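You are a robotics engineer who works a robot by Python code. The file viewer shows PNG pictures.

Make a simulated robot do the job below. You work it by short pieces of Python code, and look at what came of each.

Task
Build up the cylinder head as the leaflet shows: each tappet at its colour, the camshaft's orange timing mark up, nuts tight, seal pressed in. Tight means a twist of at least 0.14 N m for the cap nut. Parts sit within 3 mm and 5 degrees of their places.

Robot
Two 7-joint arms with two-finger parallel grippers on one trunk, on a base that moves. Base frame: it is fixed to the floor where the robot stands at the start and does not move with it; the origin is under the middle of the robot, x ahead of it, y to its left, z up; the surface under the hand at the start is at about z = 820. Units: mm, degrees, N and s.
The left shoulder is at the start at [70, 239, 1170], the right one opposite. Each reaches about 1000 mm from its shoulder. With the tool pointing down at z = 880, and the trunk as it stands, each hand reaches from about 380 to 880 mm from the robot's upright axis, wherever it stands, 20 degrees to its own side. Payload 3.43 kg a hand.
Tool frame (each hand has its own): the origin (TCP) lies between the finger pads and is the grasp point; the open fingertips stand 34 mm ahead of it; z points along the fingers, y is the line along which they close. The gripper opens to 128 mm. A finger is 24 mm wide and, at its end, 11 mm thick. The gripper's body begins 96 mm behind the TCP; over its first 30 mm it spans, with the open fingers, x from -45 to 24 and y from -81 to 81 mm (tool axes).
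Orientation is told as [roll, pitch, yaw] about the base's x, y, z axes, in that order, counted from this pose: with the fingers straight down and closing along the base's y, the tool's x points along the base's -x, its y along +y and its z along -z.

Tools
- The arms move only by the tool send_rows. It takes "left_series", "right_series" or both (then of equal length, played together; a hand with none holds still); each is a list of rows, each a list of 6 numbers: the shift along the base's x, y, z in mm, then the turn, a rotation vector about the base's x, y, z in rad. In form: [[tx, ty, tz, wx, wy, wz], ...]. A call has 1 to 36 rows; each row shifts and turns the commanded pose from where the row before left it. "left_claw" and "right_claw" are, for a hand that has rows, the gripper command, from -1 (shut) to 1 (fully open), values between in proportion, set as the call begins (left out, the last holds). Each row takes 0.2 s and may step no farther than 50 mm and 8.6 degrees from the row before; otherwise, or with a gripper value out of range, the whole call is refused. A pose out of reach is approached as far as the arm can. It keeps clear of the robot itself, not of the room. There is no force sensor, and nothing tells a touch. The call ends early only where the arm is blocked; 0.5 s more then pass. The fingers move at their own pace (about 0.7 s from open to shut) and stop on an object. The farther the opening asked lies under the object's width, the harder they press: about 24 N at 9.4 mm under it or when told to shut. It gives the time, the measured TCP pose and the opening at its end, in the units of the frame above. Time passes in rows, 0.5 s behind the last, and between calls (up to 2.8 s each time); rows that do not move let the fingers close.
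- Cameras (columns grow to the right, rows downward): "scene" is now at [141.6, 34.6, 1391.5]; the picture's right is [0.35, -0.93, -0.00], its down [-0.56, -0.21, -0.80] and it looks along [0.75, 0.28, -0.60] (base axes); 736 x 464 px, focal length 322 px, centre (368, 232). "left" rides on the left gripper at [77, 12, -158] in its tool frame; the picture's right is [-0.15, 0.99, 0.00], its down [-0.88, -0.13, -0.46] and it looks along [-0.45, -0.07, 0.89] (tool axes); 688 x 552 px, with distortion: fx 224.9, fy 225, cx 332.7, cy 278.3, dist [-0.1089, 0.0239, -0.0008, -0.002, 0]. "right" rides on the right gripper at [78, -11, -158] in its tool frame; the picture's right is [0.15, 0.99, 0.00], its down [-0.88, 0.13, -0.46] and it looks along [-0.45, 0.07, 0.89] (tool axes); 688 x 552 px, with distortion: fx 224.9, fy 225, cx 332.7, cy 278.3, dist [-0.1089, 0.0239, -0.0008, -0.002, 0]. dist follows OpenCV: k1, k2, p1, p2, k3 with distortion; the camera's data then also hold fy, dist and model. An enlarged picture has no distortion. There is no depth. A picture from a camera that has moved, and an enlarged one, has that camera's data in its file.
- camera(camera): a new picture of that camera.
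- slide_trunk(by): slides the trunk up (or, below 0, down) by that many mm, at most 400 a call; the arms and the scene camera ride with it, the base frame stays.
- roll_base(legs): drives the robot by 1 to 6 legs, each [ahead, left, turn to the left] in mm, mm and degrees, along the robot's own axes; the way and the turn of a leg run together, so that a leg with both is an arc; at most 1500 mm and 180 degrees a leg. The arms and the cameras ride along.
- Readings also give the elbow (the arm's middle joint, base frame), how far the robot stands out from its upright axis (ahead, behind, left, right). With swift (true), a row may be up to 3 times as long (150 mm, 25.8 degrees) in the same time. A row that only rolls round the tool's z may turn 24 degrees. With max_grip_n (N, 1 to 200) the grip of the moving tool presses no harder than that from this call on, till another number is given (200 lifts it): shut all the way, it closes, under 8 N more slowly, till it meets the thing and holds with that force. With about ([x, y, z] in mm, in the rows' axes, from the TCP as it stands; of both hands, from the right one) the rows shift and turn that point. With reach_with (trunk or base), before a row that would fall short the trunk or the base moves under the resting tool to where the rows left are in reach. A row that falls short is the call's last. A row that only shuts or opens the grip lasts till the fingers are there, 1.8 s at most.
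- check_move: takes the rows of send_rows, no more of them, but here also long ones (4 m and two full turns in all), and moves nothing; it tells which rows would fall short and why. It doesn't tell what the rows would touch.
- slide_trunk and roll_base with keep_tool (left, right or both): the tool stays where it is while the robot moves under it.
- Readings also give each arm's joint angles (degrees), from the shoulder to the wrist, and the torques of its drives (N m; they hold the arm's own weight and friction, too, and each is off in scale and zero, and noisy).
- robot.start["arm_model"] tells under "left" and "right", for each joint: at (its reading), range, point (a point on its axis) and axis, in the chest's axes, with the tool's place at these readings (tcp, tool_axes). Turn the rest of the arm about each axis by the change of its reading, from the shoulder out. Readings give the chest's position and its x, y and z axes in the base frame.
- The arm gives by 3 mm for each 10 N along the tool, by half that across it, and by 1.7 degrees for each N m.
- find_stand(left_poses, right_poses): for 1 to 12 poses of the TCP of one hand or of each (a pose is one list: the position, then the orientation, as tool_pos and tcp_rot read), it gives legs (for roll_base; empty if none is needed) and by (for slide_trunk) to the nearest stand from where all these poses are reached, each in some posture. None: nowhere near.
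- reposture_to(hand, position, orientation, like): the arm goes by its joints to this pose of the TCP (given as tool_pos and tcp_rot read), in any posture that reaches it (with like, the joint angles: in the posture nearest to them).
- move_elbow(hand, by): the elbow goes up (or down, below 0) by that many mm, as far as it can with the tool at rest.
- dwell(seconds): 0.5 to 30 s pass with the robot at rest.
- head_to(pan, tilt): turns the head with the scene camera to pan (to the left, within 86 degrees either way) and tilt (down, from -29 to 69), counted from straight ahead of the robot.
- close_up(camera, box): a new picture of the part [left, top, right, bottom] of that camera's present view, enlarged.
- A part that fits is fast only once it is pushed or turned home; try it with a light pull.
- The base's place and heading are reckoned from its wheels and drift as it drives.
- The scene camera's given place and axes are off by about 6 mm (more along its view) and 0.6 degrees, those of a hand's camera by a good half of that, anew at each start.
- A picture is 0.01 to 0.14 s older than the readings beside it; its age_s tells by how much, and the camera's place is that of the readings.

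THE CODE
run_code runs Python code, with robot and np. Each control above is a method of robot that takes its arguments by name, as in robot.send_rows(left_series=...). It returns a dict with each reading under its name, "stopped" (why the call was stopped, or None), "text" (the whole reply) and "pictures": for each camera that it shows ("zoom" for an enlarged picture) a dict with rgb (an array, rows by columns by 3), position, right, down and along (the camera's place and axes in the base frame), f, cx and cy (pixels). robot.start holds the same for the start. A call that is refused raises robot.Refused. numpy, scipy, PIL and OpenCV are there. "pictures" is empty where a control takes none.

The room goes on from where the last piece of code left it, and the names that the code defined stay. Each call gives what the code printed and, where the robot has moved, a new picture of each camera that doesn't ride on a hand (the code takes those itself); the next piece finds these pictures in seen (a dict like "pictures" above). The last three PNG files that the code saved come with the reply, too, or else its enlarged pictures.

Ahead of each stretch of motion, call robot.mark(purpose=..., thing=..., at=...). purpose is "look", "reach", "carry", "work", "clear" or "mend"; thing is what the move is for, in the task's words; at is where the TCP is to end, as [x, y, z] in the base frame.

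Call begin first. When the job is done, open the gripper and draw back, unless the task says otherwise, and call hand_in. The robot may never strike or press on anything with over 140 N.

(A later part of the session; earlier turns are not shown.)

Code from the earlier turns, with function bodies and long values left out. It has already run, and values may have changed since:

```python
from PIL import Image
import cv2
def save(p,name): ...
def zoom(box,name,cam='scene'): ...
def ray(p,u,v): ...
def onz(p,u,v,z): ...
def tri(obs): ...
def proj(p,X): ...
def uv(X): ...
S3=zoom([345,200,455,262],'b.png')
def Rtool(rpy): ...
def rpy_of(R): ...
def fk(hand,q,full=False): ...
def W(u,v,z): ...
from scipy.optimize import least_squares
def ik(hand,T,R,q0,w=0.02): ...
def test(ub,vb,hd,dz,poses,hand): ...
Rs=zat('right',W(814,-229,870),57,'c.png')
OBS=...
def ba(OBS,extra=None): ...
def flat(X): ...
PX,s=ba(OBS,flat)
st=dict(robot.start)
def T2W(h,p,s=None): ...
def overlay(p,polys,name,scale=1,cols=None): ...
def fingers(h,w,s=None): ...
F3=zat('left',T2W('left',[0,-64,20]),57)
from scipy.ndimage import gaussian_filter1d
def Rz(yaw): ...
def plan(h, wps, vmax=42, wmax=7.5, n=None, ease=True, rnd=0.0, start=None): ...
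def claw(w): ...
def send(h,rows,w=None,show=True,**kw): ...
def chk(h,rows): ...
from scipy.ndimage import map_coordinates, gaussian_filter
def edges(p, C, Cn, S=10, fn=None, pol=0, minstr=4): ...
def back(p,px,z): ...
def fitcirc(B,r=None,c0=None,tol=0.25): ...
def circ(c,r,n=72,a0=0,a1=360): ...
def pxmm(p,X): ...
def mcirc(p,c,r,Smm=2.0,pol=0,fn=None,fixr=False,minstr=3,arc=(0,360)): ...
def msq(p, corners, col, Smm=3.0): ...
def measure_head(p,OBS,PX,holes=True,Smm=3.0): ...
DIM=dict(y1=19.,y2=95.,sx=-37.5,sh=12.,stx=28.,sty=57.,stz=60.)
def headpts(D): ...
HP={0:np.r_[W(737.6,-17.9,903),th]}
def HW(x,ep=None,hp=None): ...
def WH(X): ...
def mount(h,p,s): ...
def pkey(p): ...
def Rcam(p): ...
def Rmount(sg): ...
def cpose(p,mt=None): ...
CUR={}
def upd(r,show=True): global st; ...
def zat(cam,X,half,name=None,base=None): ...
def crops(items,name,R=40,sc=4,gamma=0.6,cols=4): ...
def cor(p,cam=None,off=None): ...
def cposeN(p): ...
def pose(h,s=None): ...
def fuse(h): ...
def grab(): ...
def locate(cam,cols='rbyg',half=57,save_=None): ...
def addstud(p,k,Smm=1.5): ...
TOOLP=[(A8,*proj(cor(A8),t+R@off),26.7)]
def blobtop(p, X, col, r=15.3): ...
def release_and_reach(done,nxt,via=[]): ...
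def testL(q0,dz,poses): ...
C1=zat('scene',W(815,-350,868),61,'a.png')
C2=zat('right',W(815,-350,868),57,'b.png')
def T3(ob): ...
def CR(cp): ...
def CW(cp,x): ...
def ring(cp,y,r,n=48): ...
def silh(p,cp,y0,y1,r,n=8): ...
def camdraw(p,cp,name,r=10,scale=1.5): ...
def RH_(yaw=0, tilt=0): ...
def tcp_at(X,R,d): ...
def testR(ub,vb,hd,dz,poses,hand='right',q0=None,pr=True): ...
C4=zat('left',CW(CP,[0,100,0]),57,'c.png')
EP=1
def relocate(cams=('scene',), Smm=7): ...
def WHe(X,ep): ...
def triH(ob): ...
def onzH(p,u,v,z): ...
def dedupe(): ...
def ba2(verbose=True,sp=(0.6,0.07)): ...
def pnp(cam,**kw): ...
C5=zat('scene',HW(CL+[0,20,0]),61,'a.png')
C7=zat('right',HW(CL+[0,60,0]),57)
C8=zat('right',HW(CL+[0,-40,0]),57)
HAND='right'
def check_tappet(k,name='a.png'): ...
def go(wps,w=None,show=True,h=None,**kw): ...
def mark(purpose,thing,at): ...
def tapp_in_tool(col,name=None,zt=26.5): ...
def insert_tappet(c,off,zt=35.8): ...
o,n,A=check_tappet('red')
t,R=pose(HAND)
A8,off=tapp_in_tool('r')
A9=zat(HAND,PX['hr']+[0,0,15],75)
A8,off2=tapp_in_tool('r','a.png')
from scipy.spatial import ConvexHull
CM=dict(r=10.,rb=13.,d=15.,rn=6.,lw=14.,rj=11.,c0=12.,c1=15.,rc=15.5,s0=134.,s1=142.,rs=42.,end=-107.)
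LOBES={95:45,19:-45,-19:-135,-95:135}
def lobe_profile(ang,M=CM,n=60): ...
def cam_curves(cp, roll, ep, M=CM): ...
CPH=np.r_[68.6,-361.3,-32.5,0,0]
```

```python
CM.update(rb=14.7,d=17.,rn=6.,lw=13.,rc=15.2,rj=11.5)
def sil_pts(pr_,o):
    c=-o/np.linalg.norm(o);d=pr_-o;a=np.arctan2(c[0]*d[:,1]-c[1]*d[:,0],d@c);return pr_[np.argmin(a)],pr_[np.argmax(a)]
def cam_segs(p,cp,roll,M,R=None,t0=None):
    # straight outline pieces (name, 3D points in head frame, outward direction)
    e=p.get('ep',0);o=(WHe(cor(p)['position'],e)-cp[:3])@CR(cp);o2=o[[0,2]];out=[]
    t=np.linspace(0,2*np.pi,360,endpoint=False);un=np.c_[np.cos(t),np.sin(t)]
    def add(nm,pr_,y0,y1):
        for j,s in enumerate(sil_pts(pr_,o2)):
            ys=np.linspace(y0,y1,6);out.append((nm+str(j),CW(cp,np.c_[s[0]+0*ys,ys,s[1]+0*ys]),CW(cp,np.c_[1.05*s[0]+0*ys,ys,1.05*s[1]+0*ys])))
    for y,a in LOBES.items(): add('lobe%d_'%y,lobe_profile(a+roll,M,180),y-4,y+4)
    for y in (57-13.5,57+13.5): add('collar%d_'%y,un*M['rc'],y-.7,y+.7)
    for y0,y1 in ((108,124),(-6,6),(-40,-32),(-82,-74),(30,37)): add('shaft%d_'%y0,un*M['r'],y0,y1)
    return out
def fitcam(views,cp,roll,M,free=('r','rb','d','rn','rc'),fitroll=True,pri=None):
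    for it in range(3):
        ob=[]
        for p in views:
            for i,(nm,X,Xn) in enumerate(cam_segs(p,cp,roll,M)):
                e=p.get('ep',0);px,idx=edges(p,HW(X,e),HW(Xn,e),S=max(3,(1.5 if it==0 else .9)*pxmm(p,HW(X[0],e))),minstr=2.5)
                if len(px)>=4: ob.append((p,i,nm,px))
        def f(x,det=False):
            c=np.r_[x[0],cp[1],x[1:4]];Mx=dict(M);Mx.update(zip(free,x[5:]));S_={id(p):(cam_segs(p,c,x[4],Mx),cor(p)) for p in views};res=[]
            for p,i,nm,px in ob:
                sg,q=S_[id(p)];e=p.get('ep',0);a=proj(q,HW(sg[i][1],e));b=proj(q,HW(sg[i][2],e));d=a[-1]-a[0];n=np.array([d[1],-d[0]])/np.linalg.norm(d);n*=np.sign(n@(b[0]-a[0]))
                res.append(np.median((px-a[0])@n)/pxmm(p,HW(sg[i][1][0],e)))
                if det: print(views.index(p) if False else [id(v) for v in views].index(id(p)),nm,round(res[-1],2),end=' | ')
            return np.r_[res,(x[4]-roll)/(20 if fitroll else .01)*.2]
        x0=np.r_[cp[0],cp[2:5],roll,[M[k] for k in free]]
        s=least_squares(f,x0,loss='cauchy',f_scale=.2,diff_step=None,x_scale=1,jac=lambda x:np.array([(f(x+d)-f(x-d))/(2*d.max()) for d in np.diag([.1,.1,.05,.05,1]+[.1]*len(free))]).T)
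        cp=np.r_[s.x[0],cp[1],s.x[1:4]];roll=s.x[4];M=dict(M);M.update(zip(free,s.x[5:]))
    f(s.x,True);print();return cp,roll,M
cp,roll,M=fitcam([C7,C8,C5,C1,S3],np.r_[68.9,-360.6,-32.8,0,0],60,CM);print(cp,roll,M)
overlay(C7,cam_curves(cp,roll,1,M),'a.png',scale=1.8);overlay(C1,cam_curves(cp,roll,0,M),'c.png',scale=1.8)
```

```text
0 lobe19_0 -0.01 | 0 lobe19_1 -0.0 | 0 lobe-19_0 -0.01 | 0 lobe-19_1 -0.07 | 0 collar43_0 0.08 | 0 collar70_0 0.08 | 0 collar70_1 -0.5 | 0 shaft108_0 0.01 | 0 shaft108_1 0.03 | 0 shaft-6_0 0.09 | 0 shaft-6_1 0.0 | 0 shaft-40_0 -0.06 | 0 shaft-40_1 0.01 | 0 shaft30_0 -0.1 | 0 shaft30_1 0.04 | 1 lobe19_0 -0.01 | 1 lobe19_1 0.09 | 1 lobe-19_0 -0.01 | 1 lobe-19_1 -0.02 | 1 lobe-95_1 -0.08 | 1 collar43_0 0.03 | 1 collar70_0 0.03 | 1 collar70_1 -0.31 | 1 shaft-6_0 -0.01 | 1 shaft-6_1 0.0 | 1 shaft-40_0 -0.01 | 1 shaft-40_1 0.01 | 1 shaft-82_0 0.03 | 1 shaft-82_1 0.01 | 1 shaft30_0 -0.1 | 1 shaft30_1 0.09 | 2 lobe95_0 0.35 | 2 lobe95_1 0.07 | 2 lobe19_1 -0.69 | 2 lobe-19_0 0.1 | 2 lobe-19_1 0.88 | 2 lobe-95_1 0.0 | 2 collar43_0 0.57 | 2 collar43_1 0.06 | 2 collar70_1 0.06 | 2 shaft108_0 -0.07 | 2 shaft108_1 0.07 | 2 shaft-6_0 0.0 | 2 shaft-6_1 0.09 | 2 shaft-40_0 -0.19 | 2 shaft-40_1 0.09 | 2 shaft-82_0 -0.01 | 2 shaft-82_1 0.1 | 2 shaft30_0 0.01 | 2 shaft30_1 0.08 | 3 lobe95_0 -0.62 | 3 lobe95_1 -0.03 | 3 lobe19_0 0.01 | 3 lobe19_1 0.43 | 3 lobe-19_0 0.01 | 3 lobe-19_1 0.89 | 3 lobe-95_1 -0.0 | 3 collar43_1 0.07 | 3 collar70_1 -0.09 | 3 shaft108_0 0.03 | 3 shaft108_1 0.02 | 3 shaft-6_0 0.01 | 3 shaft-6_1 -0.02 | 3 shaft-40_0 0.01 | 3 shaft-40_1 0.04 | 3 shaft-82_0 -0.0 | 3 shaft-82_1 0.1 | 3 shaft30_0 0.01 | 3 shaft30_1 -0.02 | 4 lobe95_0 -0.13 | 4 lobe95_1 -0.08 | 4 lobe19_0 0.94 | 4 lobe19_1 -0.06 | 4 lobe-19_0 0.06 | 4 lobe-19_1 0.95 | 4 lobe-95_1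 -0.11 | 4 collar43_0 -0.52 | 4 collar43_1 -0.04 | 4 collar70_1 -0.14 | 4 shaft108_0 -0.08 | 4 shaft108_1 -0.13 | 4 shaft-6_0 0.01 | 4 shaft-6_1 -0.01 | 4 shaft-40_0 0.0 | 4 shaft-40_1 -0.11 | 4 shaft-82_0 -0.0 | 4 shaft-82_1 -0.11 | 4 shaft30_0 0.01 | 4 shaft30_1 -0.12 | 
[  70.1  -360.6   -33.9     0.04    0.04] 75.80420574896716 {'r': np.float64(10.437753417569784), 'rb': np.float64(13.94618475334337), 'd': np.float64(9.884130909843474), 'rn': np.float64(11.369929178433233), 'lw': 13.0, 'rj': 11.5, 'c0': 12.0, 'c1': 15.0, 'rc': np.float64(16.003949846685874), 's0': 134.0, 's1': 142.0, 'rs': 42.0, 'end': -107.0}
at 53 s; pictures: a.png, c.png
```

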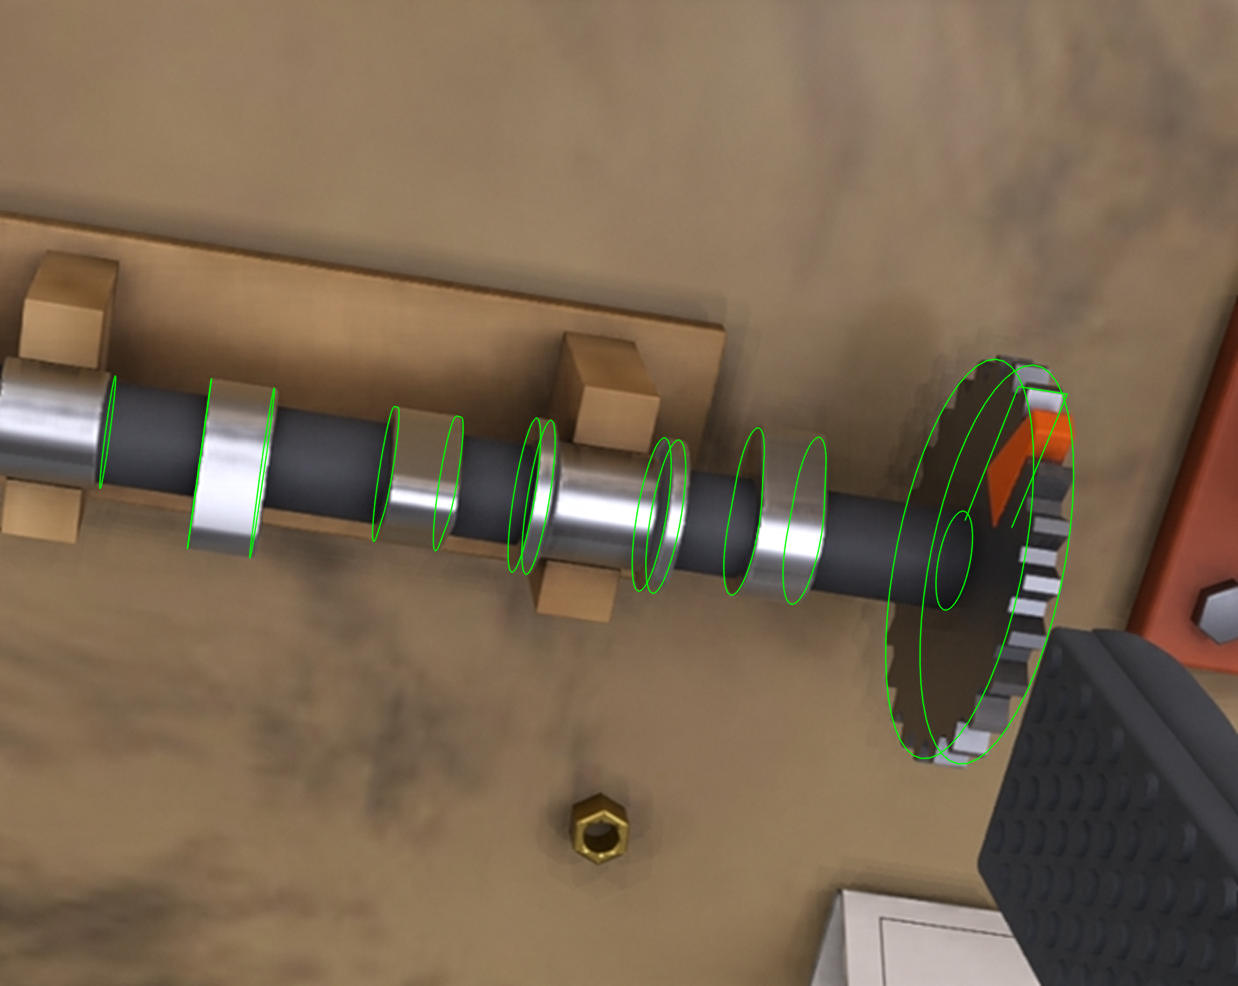

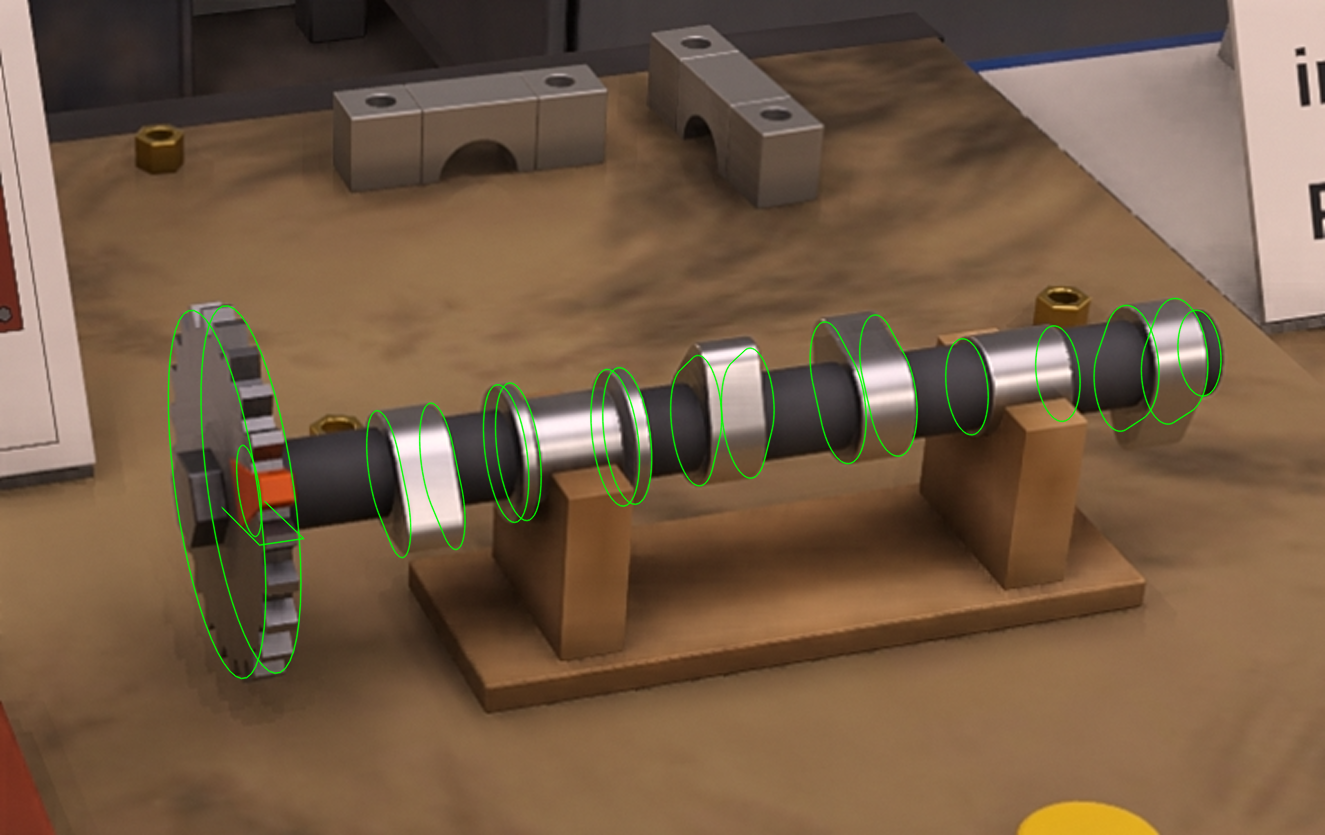

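```python
CM.update(r=10.5,rb=14.,rc=16.,d=15.,rn=7.,lw=14.)
CPH=np.r_[70.1,-360.6,-33.9,0,0]
mk,res=triH([(C1,153,273),(S3,137,243),(Rs,290,240),(C2,667,176),(F3,357,508),(C5,96,296),(C7,585,241),(C4,229,210)]);d=mk-CPH[:3];print(d,res,np.degrees(np.arctan2(-d[0],d[2])))
# intensity profile along the top of the shaft in the top view
def axial_profile(p,cp,r,ang,ys):
    e=p.get('ep',0);a=np.radians(ang);px=proj(cor(p),HW(CW(cp,np.c_[-np.sin(a)*r+0*ys,ys,np.cos(a)*r+0*ys]),e))
    return map_coordinates(np.asarray(p['rgb']).astype(float).mean(2),[px[:,1],px[:,0]],order=1)
from scipy.signal import find_peaks
for r_,rng_ in ((16,(35,80)),(14,(-30,30))):
    ys=np.arange(*rng_,.1);I=np.mean([axial_profile(C7,CPH,r_,a,ys) for a in (-5,0,5,10,15)],0);g=gaussian_filter1d(I,2,order=1)*10
    print(r_,[(round(float(ys[i]),1),int(g[i])) for i in find_peaks(abs(g),height=15)[0]])
for c in 'byg':
    ob=[]
    for cam in ('scene','right'):
        X=PX['h'+c]+[0,0,9];p=zat(cam,X,57 if cam=='right' else 61)
        try:
            cc,n=blobtop(p,X,c);print(c,cam,WH(cc),n)
        except Exception as e: print(c,cam,'none')
crops([(C5,96,296),(C7,585,241),(C1,153,273),(C4,229,210)],'a.png',R=30)
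```

```text
[-35.97 137.97  21.31] [1.13, 0.14, 0.42, 0.21, 0.84, 0.85, 1.07, 0.31] 59.35574532861215
16 [(42.0, 181), (45.4, -148), (46.7, 89), (66.8, -114), (69.4, 139), (72.8, -162)]
14 [(-25.3, 228), (-11.9, -235), (13.4, 157), (27.0, -153)]
b scene [ 0.6  19.18  9.  ] 72
b right [ 0.37 17.69  9.  ] 72
y scene [  0.02 -18.19   9.  ] 72
y right none
g scene [  0.74 -94.26   9.  ] 71
g right none
at 53 s; pictures: a.png
```

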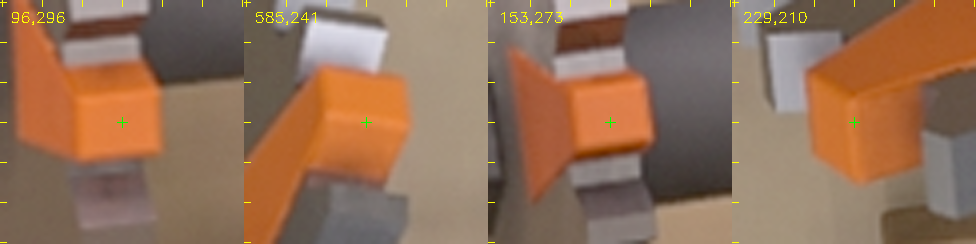

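```python
CPH=np.r_[70.1,-360.2,-33.9,0,0];CM.update(lw=13.5,c0=12.,c1=15.4)
t,R=pose(HAND);up=np.r_[t[:2],HP[EP][2]+116]
mark('clear','red tappet',up);send(HAND,[[0]*6],w=50,show=False);holes_open=''
Rp=RH_(-90,38);gp=tcp_at(HW(CPH[:3]+[0,19.5,0]),Rp,28);pre=gp-Rp[:,2]*42
mark('reach','camshaft',gp)
go([(up,None),(HW([-10,-150,122]),RH_(-90,20)),(pre-Rp[:,2]*30,Rp),(pre,Rp)],rnd=.7)
locate(HAND);save(CUR[HAND],'a.png')
C9=zat(HAND,HW(CPH[:3]+[0,30,0]),70);overlay(C9,cam_curves(CPH,60,1,CM)+fingers(HAND,st['right_width']),'b.png',scale=1.5)
F5=zat('scene',HW([0,0,15]),75,'c.png')
```

```text
right [826.73 154.46 924.88] [ 38.02  -0.06 -54.02] read [826.4 154.8 925.1] w 50.0 q [  96.   60. -112.  132. -139.   68.   -4.]
t 58.3 stopped None
pnp right nothing seen
at 58 s; pictures: scene, a.png, b.png, c.png
```

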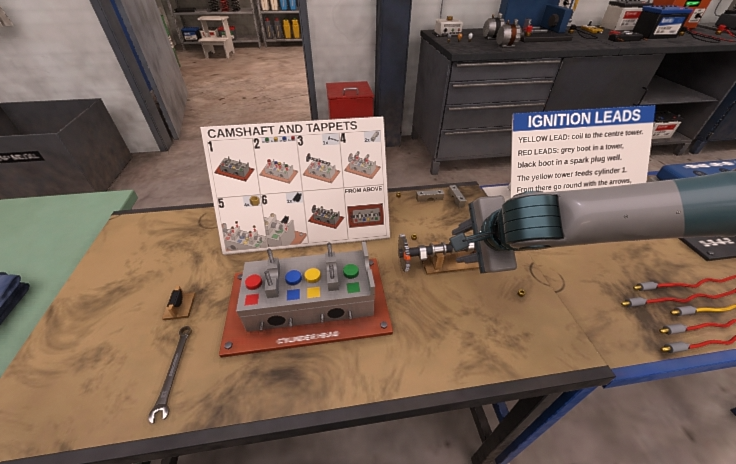

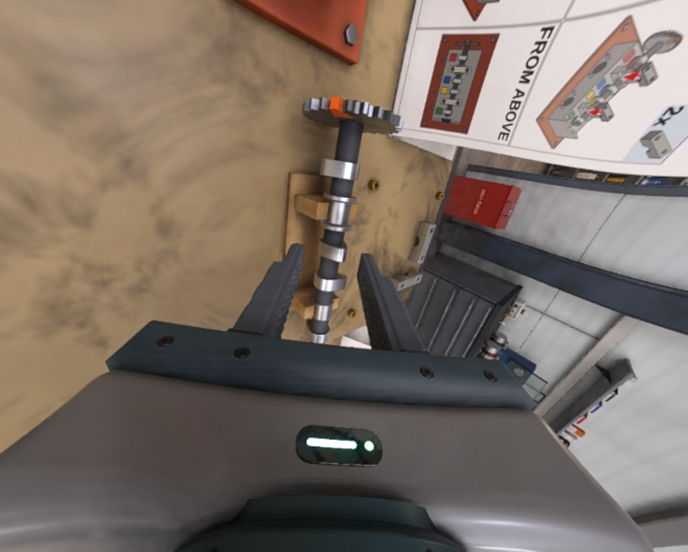

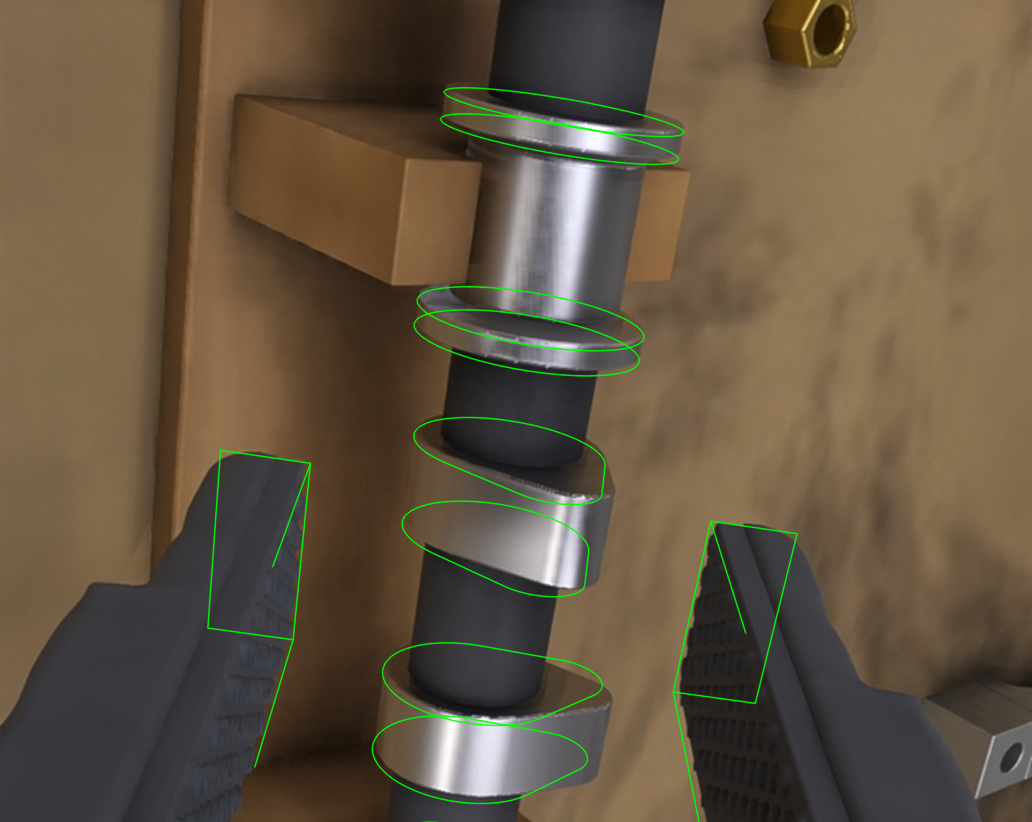

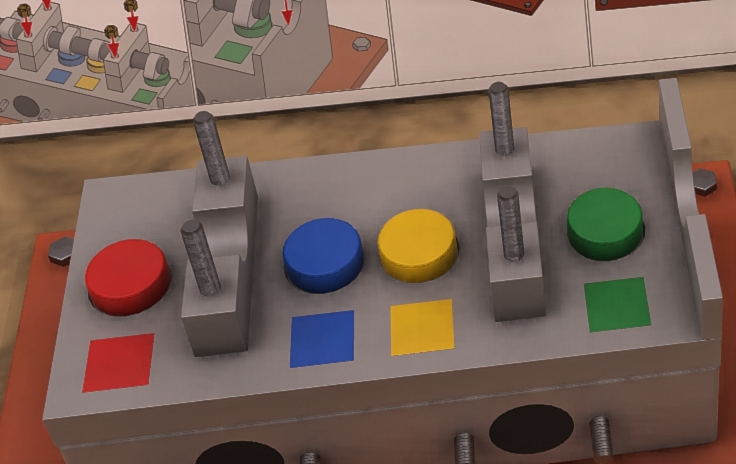

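```python
def rectify(p,O,ax,ay,ext,res=8):
    # O, ax, ay in head frame
    e=p.get('ep',0);g=np.arange(-ext,ext,1/res);X,Y=np.meshgrid(g,-g);Pw=np.array(O)+X.reshape(-1,1)*np.array(ax)+Y.reshape(-1,1)*np.array(ay)
    px=proj(cor(p),HW(Pw,e)).astype(np.float32);return cv2.remap(np.asarray(p['rgb']).astype(np.uint8),px[:,0].reshape(X.shape),px[:,1].reshape(X.shape),cv2.INTER_CUBIC)
def gam(im,g=.6): return np.ascontiguousarray((255*(im/255.)**g).astype(np.uint8))
C10=zat(HAND,HW(CPH[:3]+[0,0,0]),57);C11=zat(HAND,HW(CPH[:3]+[0,-60,0]),57)
cp9,roll9,M9=fitcam([C9,C10,C11],CPH,60,CM,free=(),fitroll=False);print(cp9)
tiles=[]
for p,y,a in ((C10,19+6.75,15),(C10,-19+6.75,-75),(C11,-95+6.75,195),(C2,95-6.75,105),(C2,19-6.75,15),(C1,19+6.75,15)):
    im=gam(rectify(p,CPH[:3]+[0,y,0],[1,0,0],[0,0,1],28,6));pr_=lobe_profile(a,CM)
    cv2.polylines(im,[np.round((np.c_[pr_[:,0],-pr_[:,1]]+28)*6).astype(np.int32)],False,(0,255,0),1);tiles.append(im)
Image.fromarray(np.vstack([np.hstack(tiles[:3]),np.hstack(tiles[3:])])).save('a.png');save(C10,'b.png')
```

```text
0 lobe-19_0 0.13 | 0 collar43_0 0.05 | 0 collar43_1 -0.05 | 0 collar70_0 0.0 | 0 collar70_1 -0.0 | 0 shaft-6_0 -0.02 | 0 shaft-6_1 -0.03 | 0 shaft-40_0 -0.03 | 0 shaft30_0 -0.05 | 0 shaft30_1 -0.03 | 1 lobe19_1 0.06 | 1 lobe-19_0 0.09 | 1 collar43_0 -0.01 | 1 collar43_1 0.01 | 1 shaft-6_0 -0.03 | 1 shaft-6_1 -0.01 | 1 shaft-40_0 -0.03 | 1 shaft-40_1 -0.01 | 1 shaft30_0 -0.07 | 1 shaft30_1 0.02 | 2 lobe-19_0 0.07 | 2 lobe-95_1 0.01 | 2 shaft-40_0 -0.07 | 2 shaft-40_1 0.02 | 2 shaft-82_0 -0.04 | 2 shaft-82_1 -0.04 | 
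[  71.48 -360.2   -35.2     0.01   -0.2 ]
at 58 s; pictures: a.png, b.png
```

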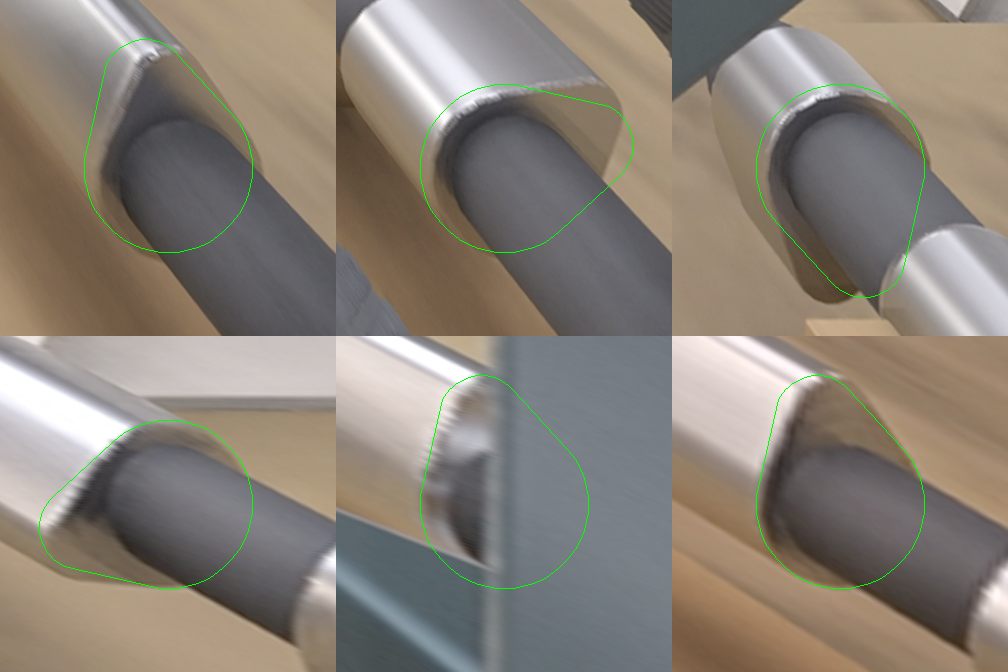

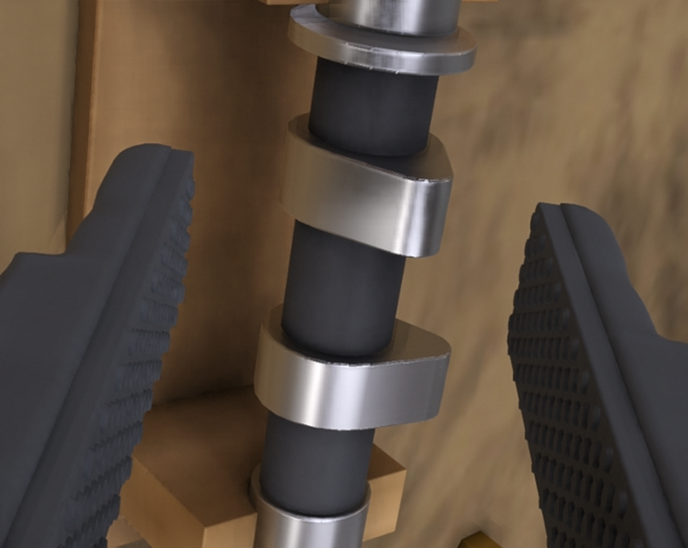

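```python
def lobe_score(A,d,rn,show=False):
    global LOBES
    LOBES={95:A,19:-A,-19:A-180,-95:180-A};M=dict(CM,d=d,rn=rn);sc=[]
    for p,cp in ((C7,CPH),(C8,CPH),(C5,CPH),(C1,CPH),(S3,CPH),(C10,cp9),(C11,cp9),(C2,CPH)):
        e=p.get('ep',0)
        if '_m' not in p:
            im=gaussian_filter(np.asarray(p['rgb']).astype(np.float32),(1,1,0));p['_m']=np.sqrt((np.gradient(im,axis=0)**2+np.gradient(im,axis=1)**2).sum(2))
        for nm,X,Xn in cam_segs(p,cp,60,M):
            if nm.startswith('lobe'):
                px=proj(cor(p),HW(X,e));sc.append(np.sqrt(map_coordinates(p['_m'],[px[:,1],px[:,0]],order=1).mean()))
    return np.sum(sc)
res=sorted([(round(lobe_score(A,tip-rn,rn),1),A,tip,rn) for A in (45,50,55,60,65) for tip in (21,22,23,24) for rn in (5,6,7,8)])[::-1];print(res[:8])
_,A_,tip,rn=res[0];lobe_score(A_,tip-rn,rn);CM.update(d=tip-rn,rn=rn)
overlay(C10,cam_curves(cp9,60,1,CM),'a.png',scale=1.5);overlay(C5,cam_curves(CPH,60,1,CM),'b.png',scale=1.5)
```

```text
[(np.float32(151.4), 45, 21, 6), (np.float32(150.2), 45, 21, 7), (np.float32(149.9), 45, 21, 5), (np.float32(147.8), 55, 22, 6), (np.float32(147.0), 45, 22, 5), (np.float32(146.3), 60, 21, 5), (np.float32(145.8), 50, 21, 5), (np.float32(145.8), 45, 21, 8)]
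at 58 s; pictures: a.png, b.png
```

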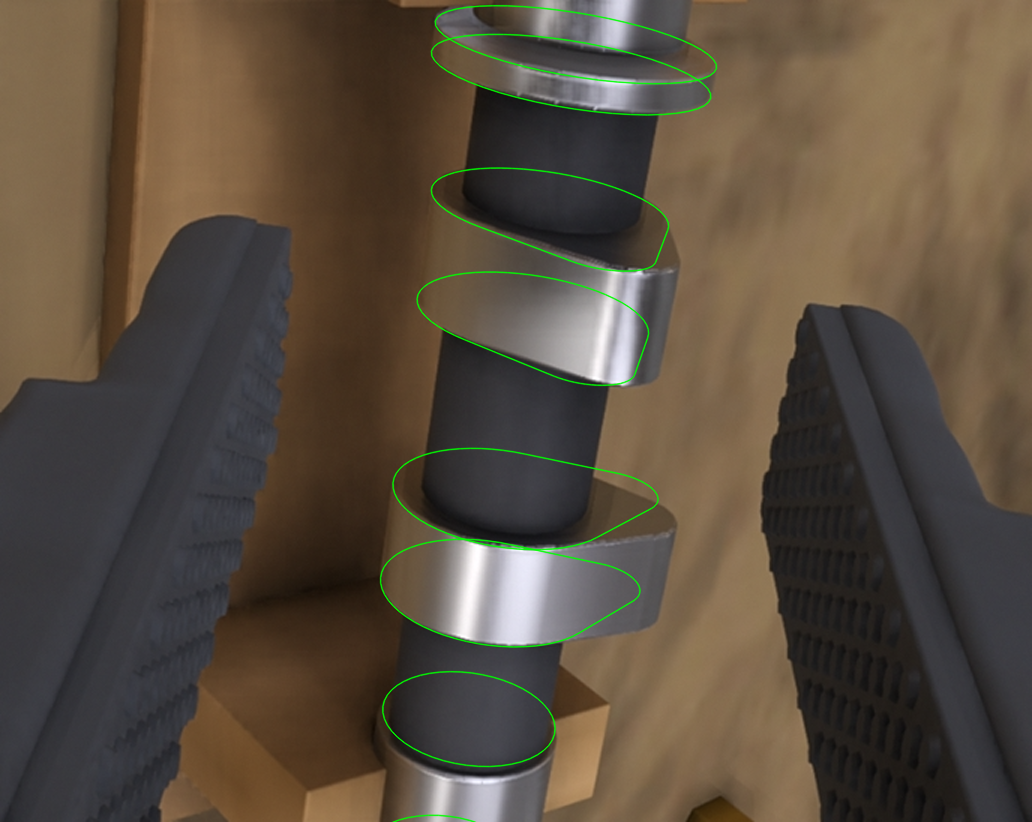

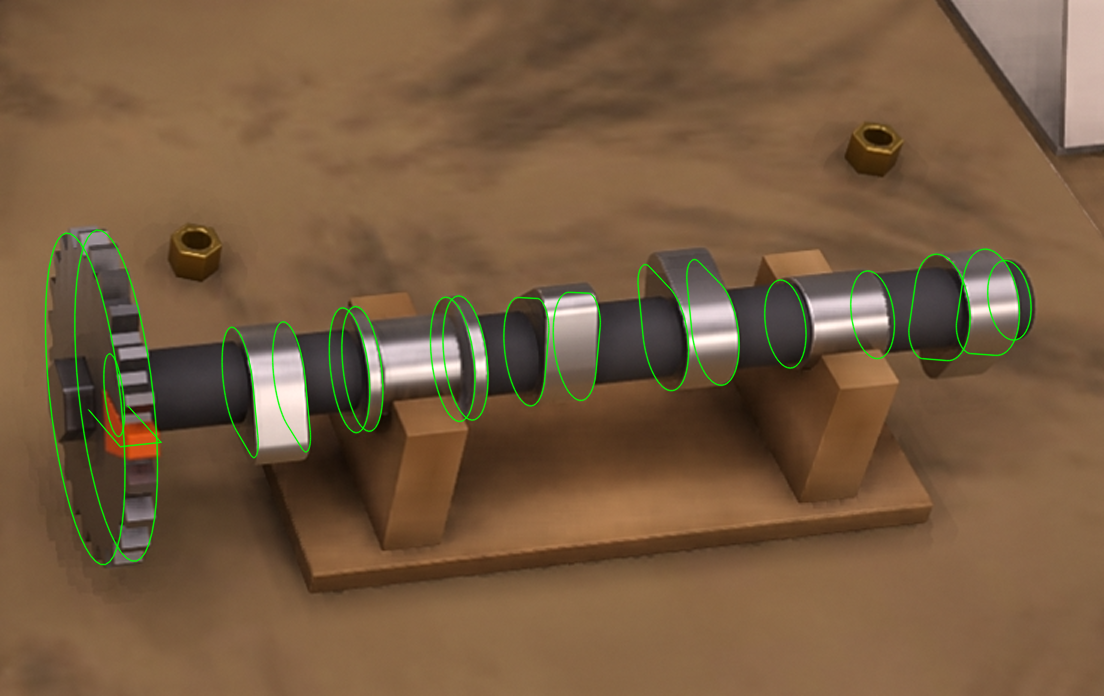

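```python
picks=[(C10,1.5,cp9,19,669,326),(C10,1.5,cp9,-19,667,573),(C5,1.5,CPH,19,565,285),(C5,1.5,CPH,-19,685,249),(C5,1.5,CPH,-95,965,375),(C5,1.5,CPH,95,285,464),
(C1,1.8,CPH,19,725,338),(C1,1.8,CPH,-19,850,314),(C1,1.8,CPH,-95,1160,442),(C1,1.8,CPH,95,435,548),(C7,1.8,CPH,-19,222,552),(C7,1.8,CPH,95,795,428),(C7,1.8,CPH,19,415,541),(C7,1.8,CPH,19,428,411)]
sup=[]
for p,s_,cp_,y,u,v in picks:
    e=p.get('ep',0);o,d=ray(cor(p),(u-(s_-1)/2)/s_,(v-(s_-1)/2)/s_);o2=(WHe(o,e)-cp_[:3])@CR(cp_);d2=(WHe(o+d,e)-cp_[:3])@CR(cp_)-o2
    o2=o2[[0,2]];d2=d2[[0,2]]/np.linalg.norm(d2[[0,2]]);c=o2-d2*(o2@d2);sup.append((y,np.degrees(np.arctan2(-c[0],c[1])),np.linalg.norm(c)));print(np.array(sup[-1]))
def f(x):
    an={95:x[0],19:x[1],-19:x[2],-95:x[3]};return [max(14,x[4]*np.cos(np.radians(a-an[y]))+x[5])-h for y,a,h in sup]+[.1*(x[0]-x[2]-180),.1*(x[3]-x[1]-180)]
s=least_squares(f,[115,5,-65,185,16,6]);print(s.x,s.fun)
```

```text
[ 19.   -45.25  16.28]
[-19.   -43.82  21.89]
[ 19.   -45.89  15.82]
[-19.   -45.41  21.9 ]
[-95.   131.42  18.31]
[ 95.   131.12  22.05]
[ 19.   -29.2   19.29]
[-19.   -29.08  20.82]
[-95.   147.93  20.05]
[ 95.   147.99  19.22]
[-19.   -69.92  20.8 ]
[ 95.   105.09  21.98]
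[ 19.   -70.87  12.67]
[ 19.   106.02  14.01]
[118.96   0.72 -52.62 171.42  19.26   2.85] [-0.05 -0.01  0.26  0.05 -0.71 -0.38  0.25 -0.32  0.46  0.46  0.43 -0.44  1.33 -0.01 -0.84 -0.93]
at 58 s; pictures: none, as the robot has not moved
```

```python
LOBES={95:60,19:-60,-19:-110,-95:110};CM.update(d=17.5,rn=4.5)
Rp=RH_(-90,31);axp=CPH[:3]*.3+cp9[:3]*.7+[0,19.3,0]
gp=tcp_at(HW(axp),Rp,34-5.7)
go([(gp-Rp[:,2]*24,Rp),(gp,Rp)],vmax=22,w=44)
C12=zat(HAND,HW(CPH[:3]+[0,25,0]),57);C13=zat(HAND,HW(CPH[:3]+[0,100,0]),70);C14=zat(HAND,HW(CPH[:3]+[0,-40,0]),57)
cp12,_,_=fitcam([C12,C13,C14],cp9,60,CM,free=(),fitroll=False);print(cp12)
t,R=pose(HAND);print('axis in tool',R.T@(HW(CW(cp12,[0,19,0]))-t))
overlay(C12,cam_curves(cp12,60,1,CM)+fingers(HAND,st['right_width']),'a.png',scale=1.5);overlay(C13,cam_curves(cp12,60,1,CM),'b.png',scale=1.5)
print(st['right_joint torques'])
```

```text
left [ 193.77  702.14 1131.61] [-0.02 -0.   -8.87] read [ 193.6  701.7 1131.2] w 51.8 q [ -22.   96.   48.  117.  107. -110.  -12.]
right [849.39 170.65 895.63] [ 30.88  -0.25 -54.41] read [848.3 171.6 895.2] w 44.0 q [  95.   56. -112.  122. -130.   64.  -11.]
t 59.6 stopped None
0 lobe19_0 0.02 | 0 lobe19_1 -0.51 | 0 lobe-19_0 0.01 | 0 collar43_0 -0.15 | 0 collar43_1 -0.01 | 0 shaft-6_0 -0.02 | 0 shaft-6_1 -0.02 | 0 shaft30_0 -0.05 | 0 shaft30_1 -0.02 | 1 lobe95_0 0.07 | 1 lobe95_1 0.04 | 1 collar70_0 0.04 | 1 collar70_1 0.0 | 1 shaft108_0 -0.05 | 1 shaft108_1 -0.0 | 2 lobe19_1 -0.5 | 2 lobe-19_0 0.02 | 2 lobe-19_1 0.14 | 2 shaft-6_0 -0.01 | 2 shaft-6_1 -0.01 | 2 shaft-40_1 0.01 | 
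[  70.61 -360.2   -33.49    0.24    0.15]
axis in tool [-0.04  0.74 29.12]
[16.41, -0.83, 12.17, -0.84, -1.19, 0.06, 0.17]
at 60 s; pictures: scene, a.png, b.png
```

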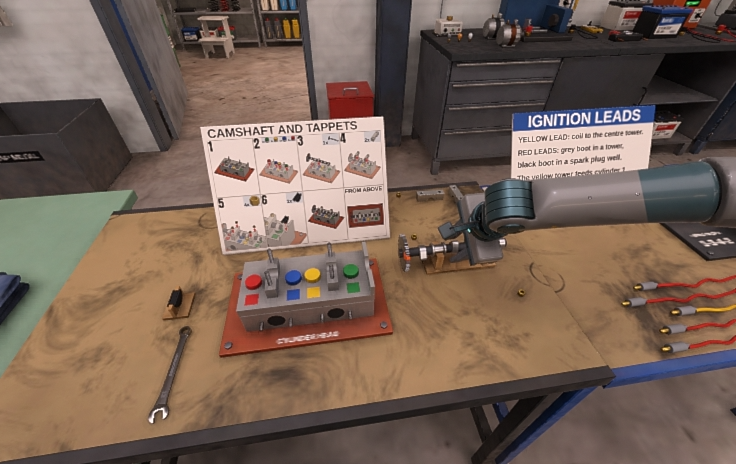

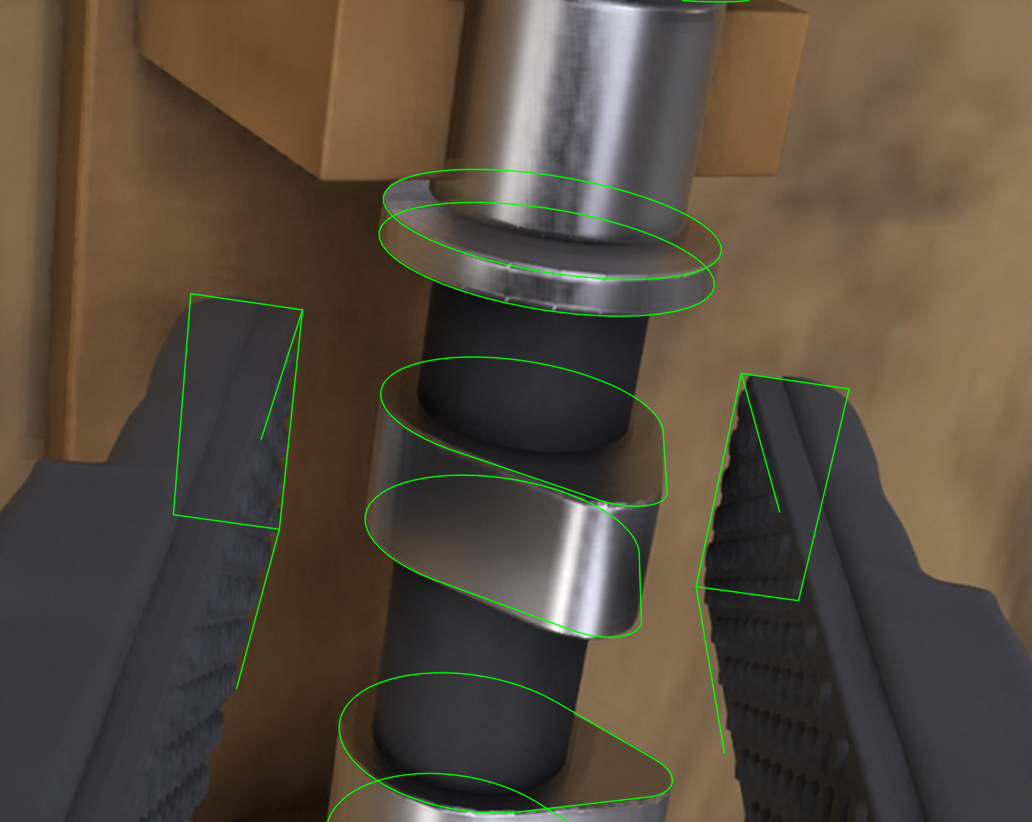

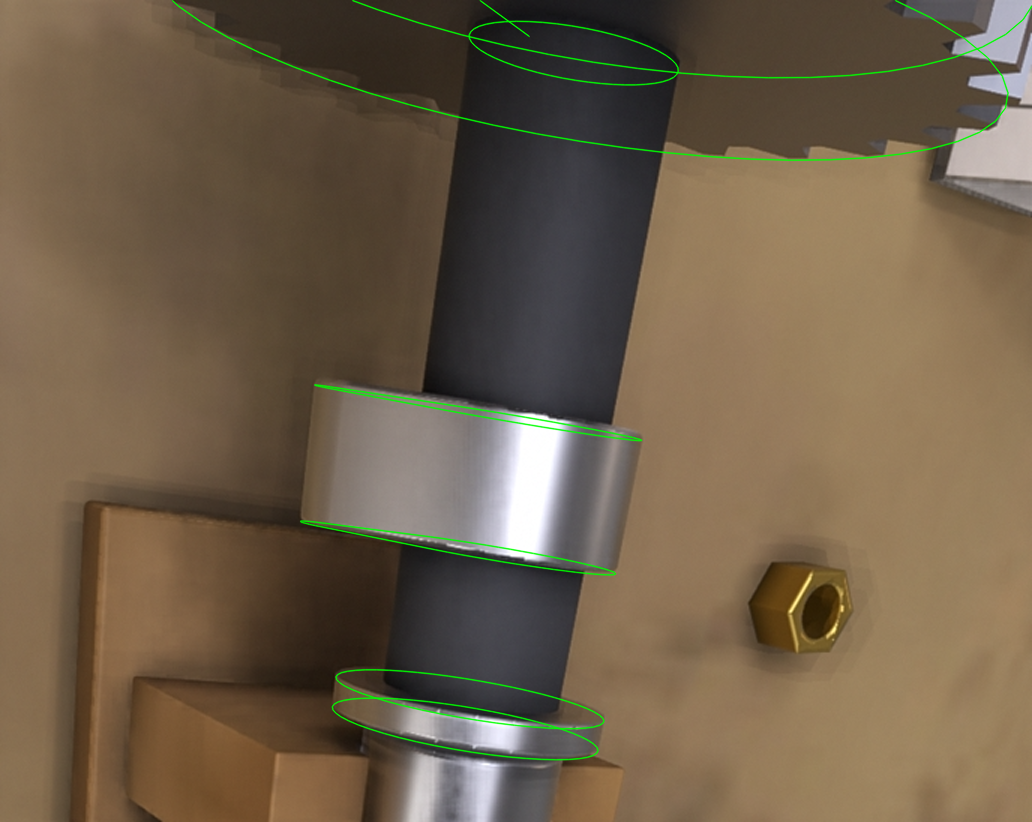

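```python
C15=zat(HAND,HW(CPH[:3]+[-10,138,8]),80);tq0=np.array(st['right_joint torques'])
t,R=pose(HAND);send(HAND,[[float(x) for x in np.r_[R@[0,.7,.9],0,0,0]]],w=0)
def camviews(cp):
    return [zat(HAND,HW(CW(cp,[0,y,0])),h) for y,h in ((25,57),(100,70),(-40,57),(-90,57))]
def cam_in_tool(cp,roll):
    vs=camviews(cp);c,_,_=fitcam(vs,cp,roll,CM,free=(),fitroll=False);t,R=pose(HAND)
    o=R.T@(HW(CW(c,[0,19,0]))-t);d=R.T@(HW(CW(c,[0,20,0]))-HW(CW(c,[0,19,0])));print('cp',c,'axis in tool',o,'dir deg',np.degrees(d[1:]));return c,vs
cpa,vs=cam_in_tool(cp12,60);C16=zat(HAND,HW(CPH[:3]+[-10,138,8]),80)
mark('carry','camshaft',tcp_at(HW([0,19,24]),RH_(-90,-29),28.3))
send(HAND,[[0,0,4,0,0,0],[0,0,5,0,0,0],[0,0,3,0,0,0]])
print(np.array(st['right_joint torques'])-tq0)
cpb,vs=cam_in_tool(cpa+[0,0,11,0,0],60);overlay(vs[1],cam_curves(cpb,60,1,CM),'a.png');overlay(vs[2],cam_curves(cpb,60,1,CM),'b.png')
F5=zat('scene',HW(CPH[:3]+[0,30,0]),70);overlay(F5,cam_curves(cpb,60,1,CM),'c.png',scale=1.3)
```

```text
right [849.78 171.94 895.32] [ 30.81  -0.19 -54.41] read [850.  172.6 894.6] w 27.6 q [  95.   56. -112.  122. -130.   64.  -11.]
t 60.3 stopped None
0 lobe19_0 -0.04 | 0 lobe19_1 -0.41 | 0 lobe-19_0 0.02 | 0 collar43_0 0.07 | 0 collar43_1 -0.04 | 0 shaft-6_0 -0.01 | 0 shaft-6_1 -0.04 | 0 shaft30_0 -0.03 | 0 shaft30_1 -0.01 | 1 lobe95_0 0.08 | 1 lobe95_1 0.09 | 1 collar70_0 0.0 | 1 collar70_1 -0.03 | 1 shaft108_0 -0.09 | 1 shaft108_1 0.01 | 2 lobe19_1 -0.35 | 2 lobe-19_0 -0.02 | 2 lobe-19_1 0.61 | 2 shaft-6_0 -0.07 | 2 shaft-6_1 -0.01 | 2 shaft-40_1 0.06 | 3 shaft-40_0 0.05 | 3 shaft-40_1 0.04 | 
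cp [  70.92 -360.2   -34.1     0.22    0.23] axis in tool [-0.9  -0.02 28.97] dir deg [-0.04 -0.51]
right [848.36 171.7  902.65] [ 30.11  -0.5  -53.99] read [848.1 172.4 901.9] w 27.7 q [  98.   55. -114.  122. -127.   64.  -12.]
t 61.3 stopped None
[ 7.4   0.38  7.23 -3.85 -2.85 -0.1   0.43]
0 lobe19_0 0.0 | 0 shaft30_1 -0.0 | 1 lobe95_0 0.0 | 1 collar70_0 0.0 | 
cp [  73.91 -360.2   -30.24    6.7    12.71] axis in tool [-2.11  2.54 29.53] dir deg [  1.22 -14.43]
at 61 s; pictures: scene, a.png, b.png, c.png
```

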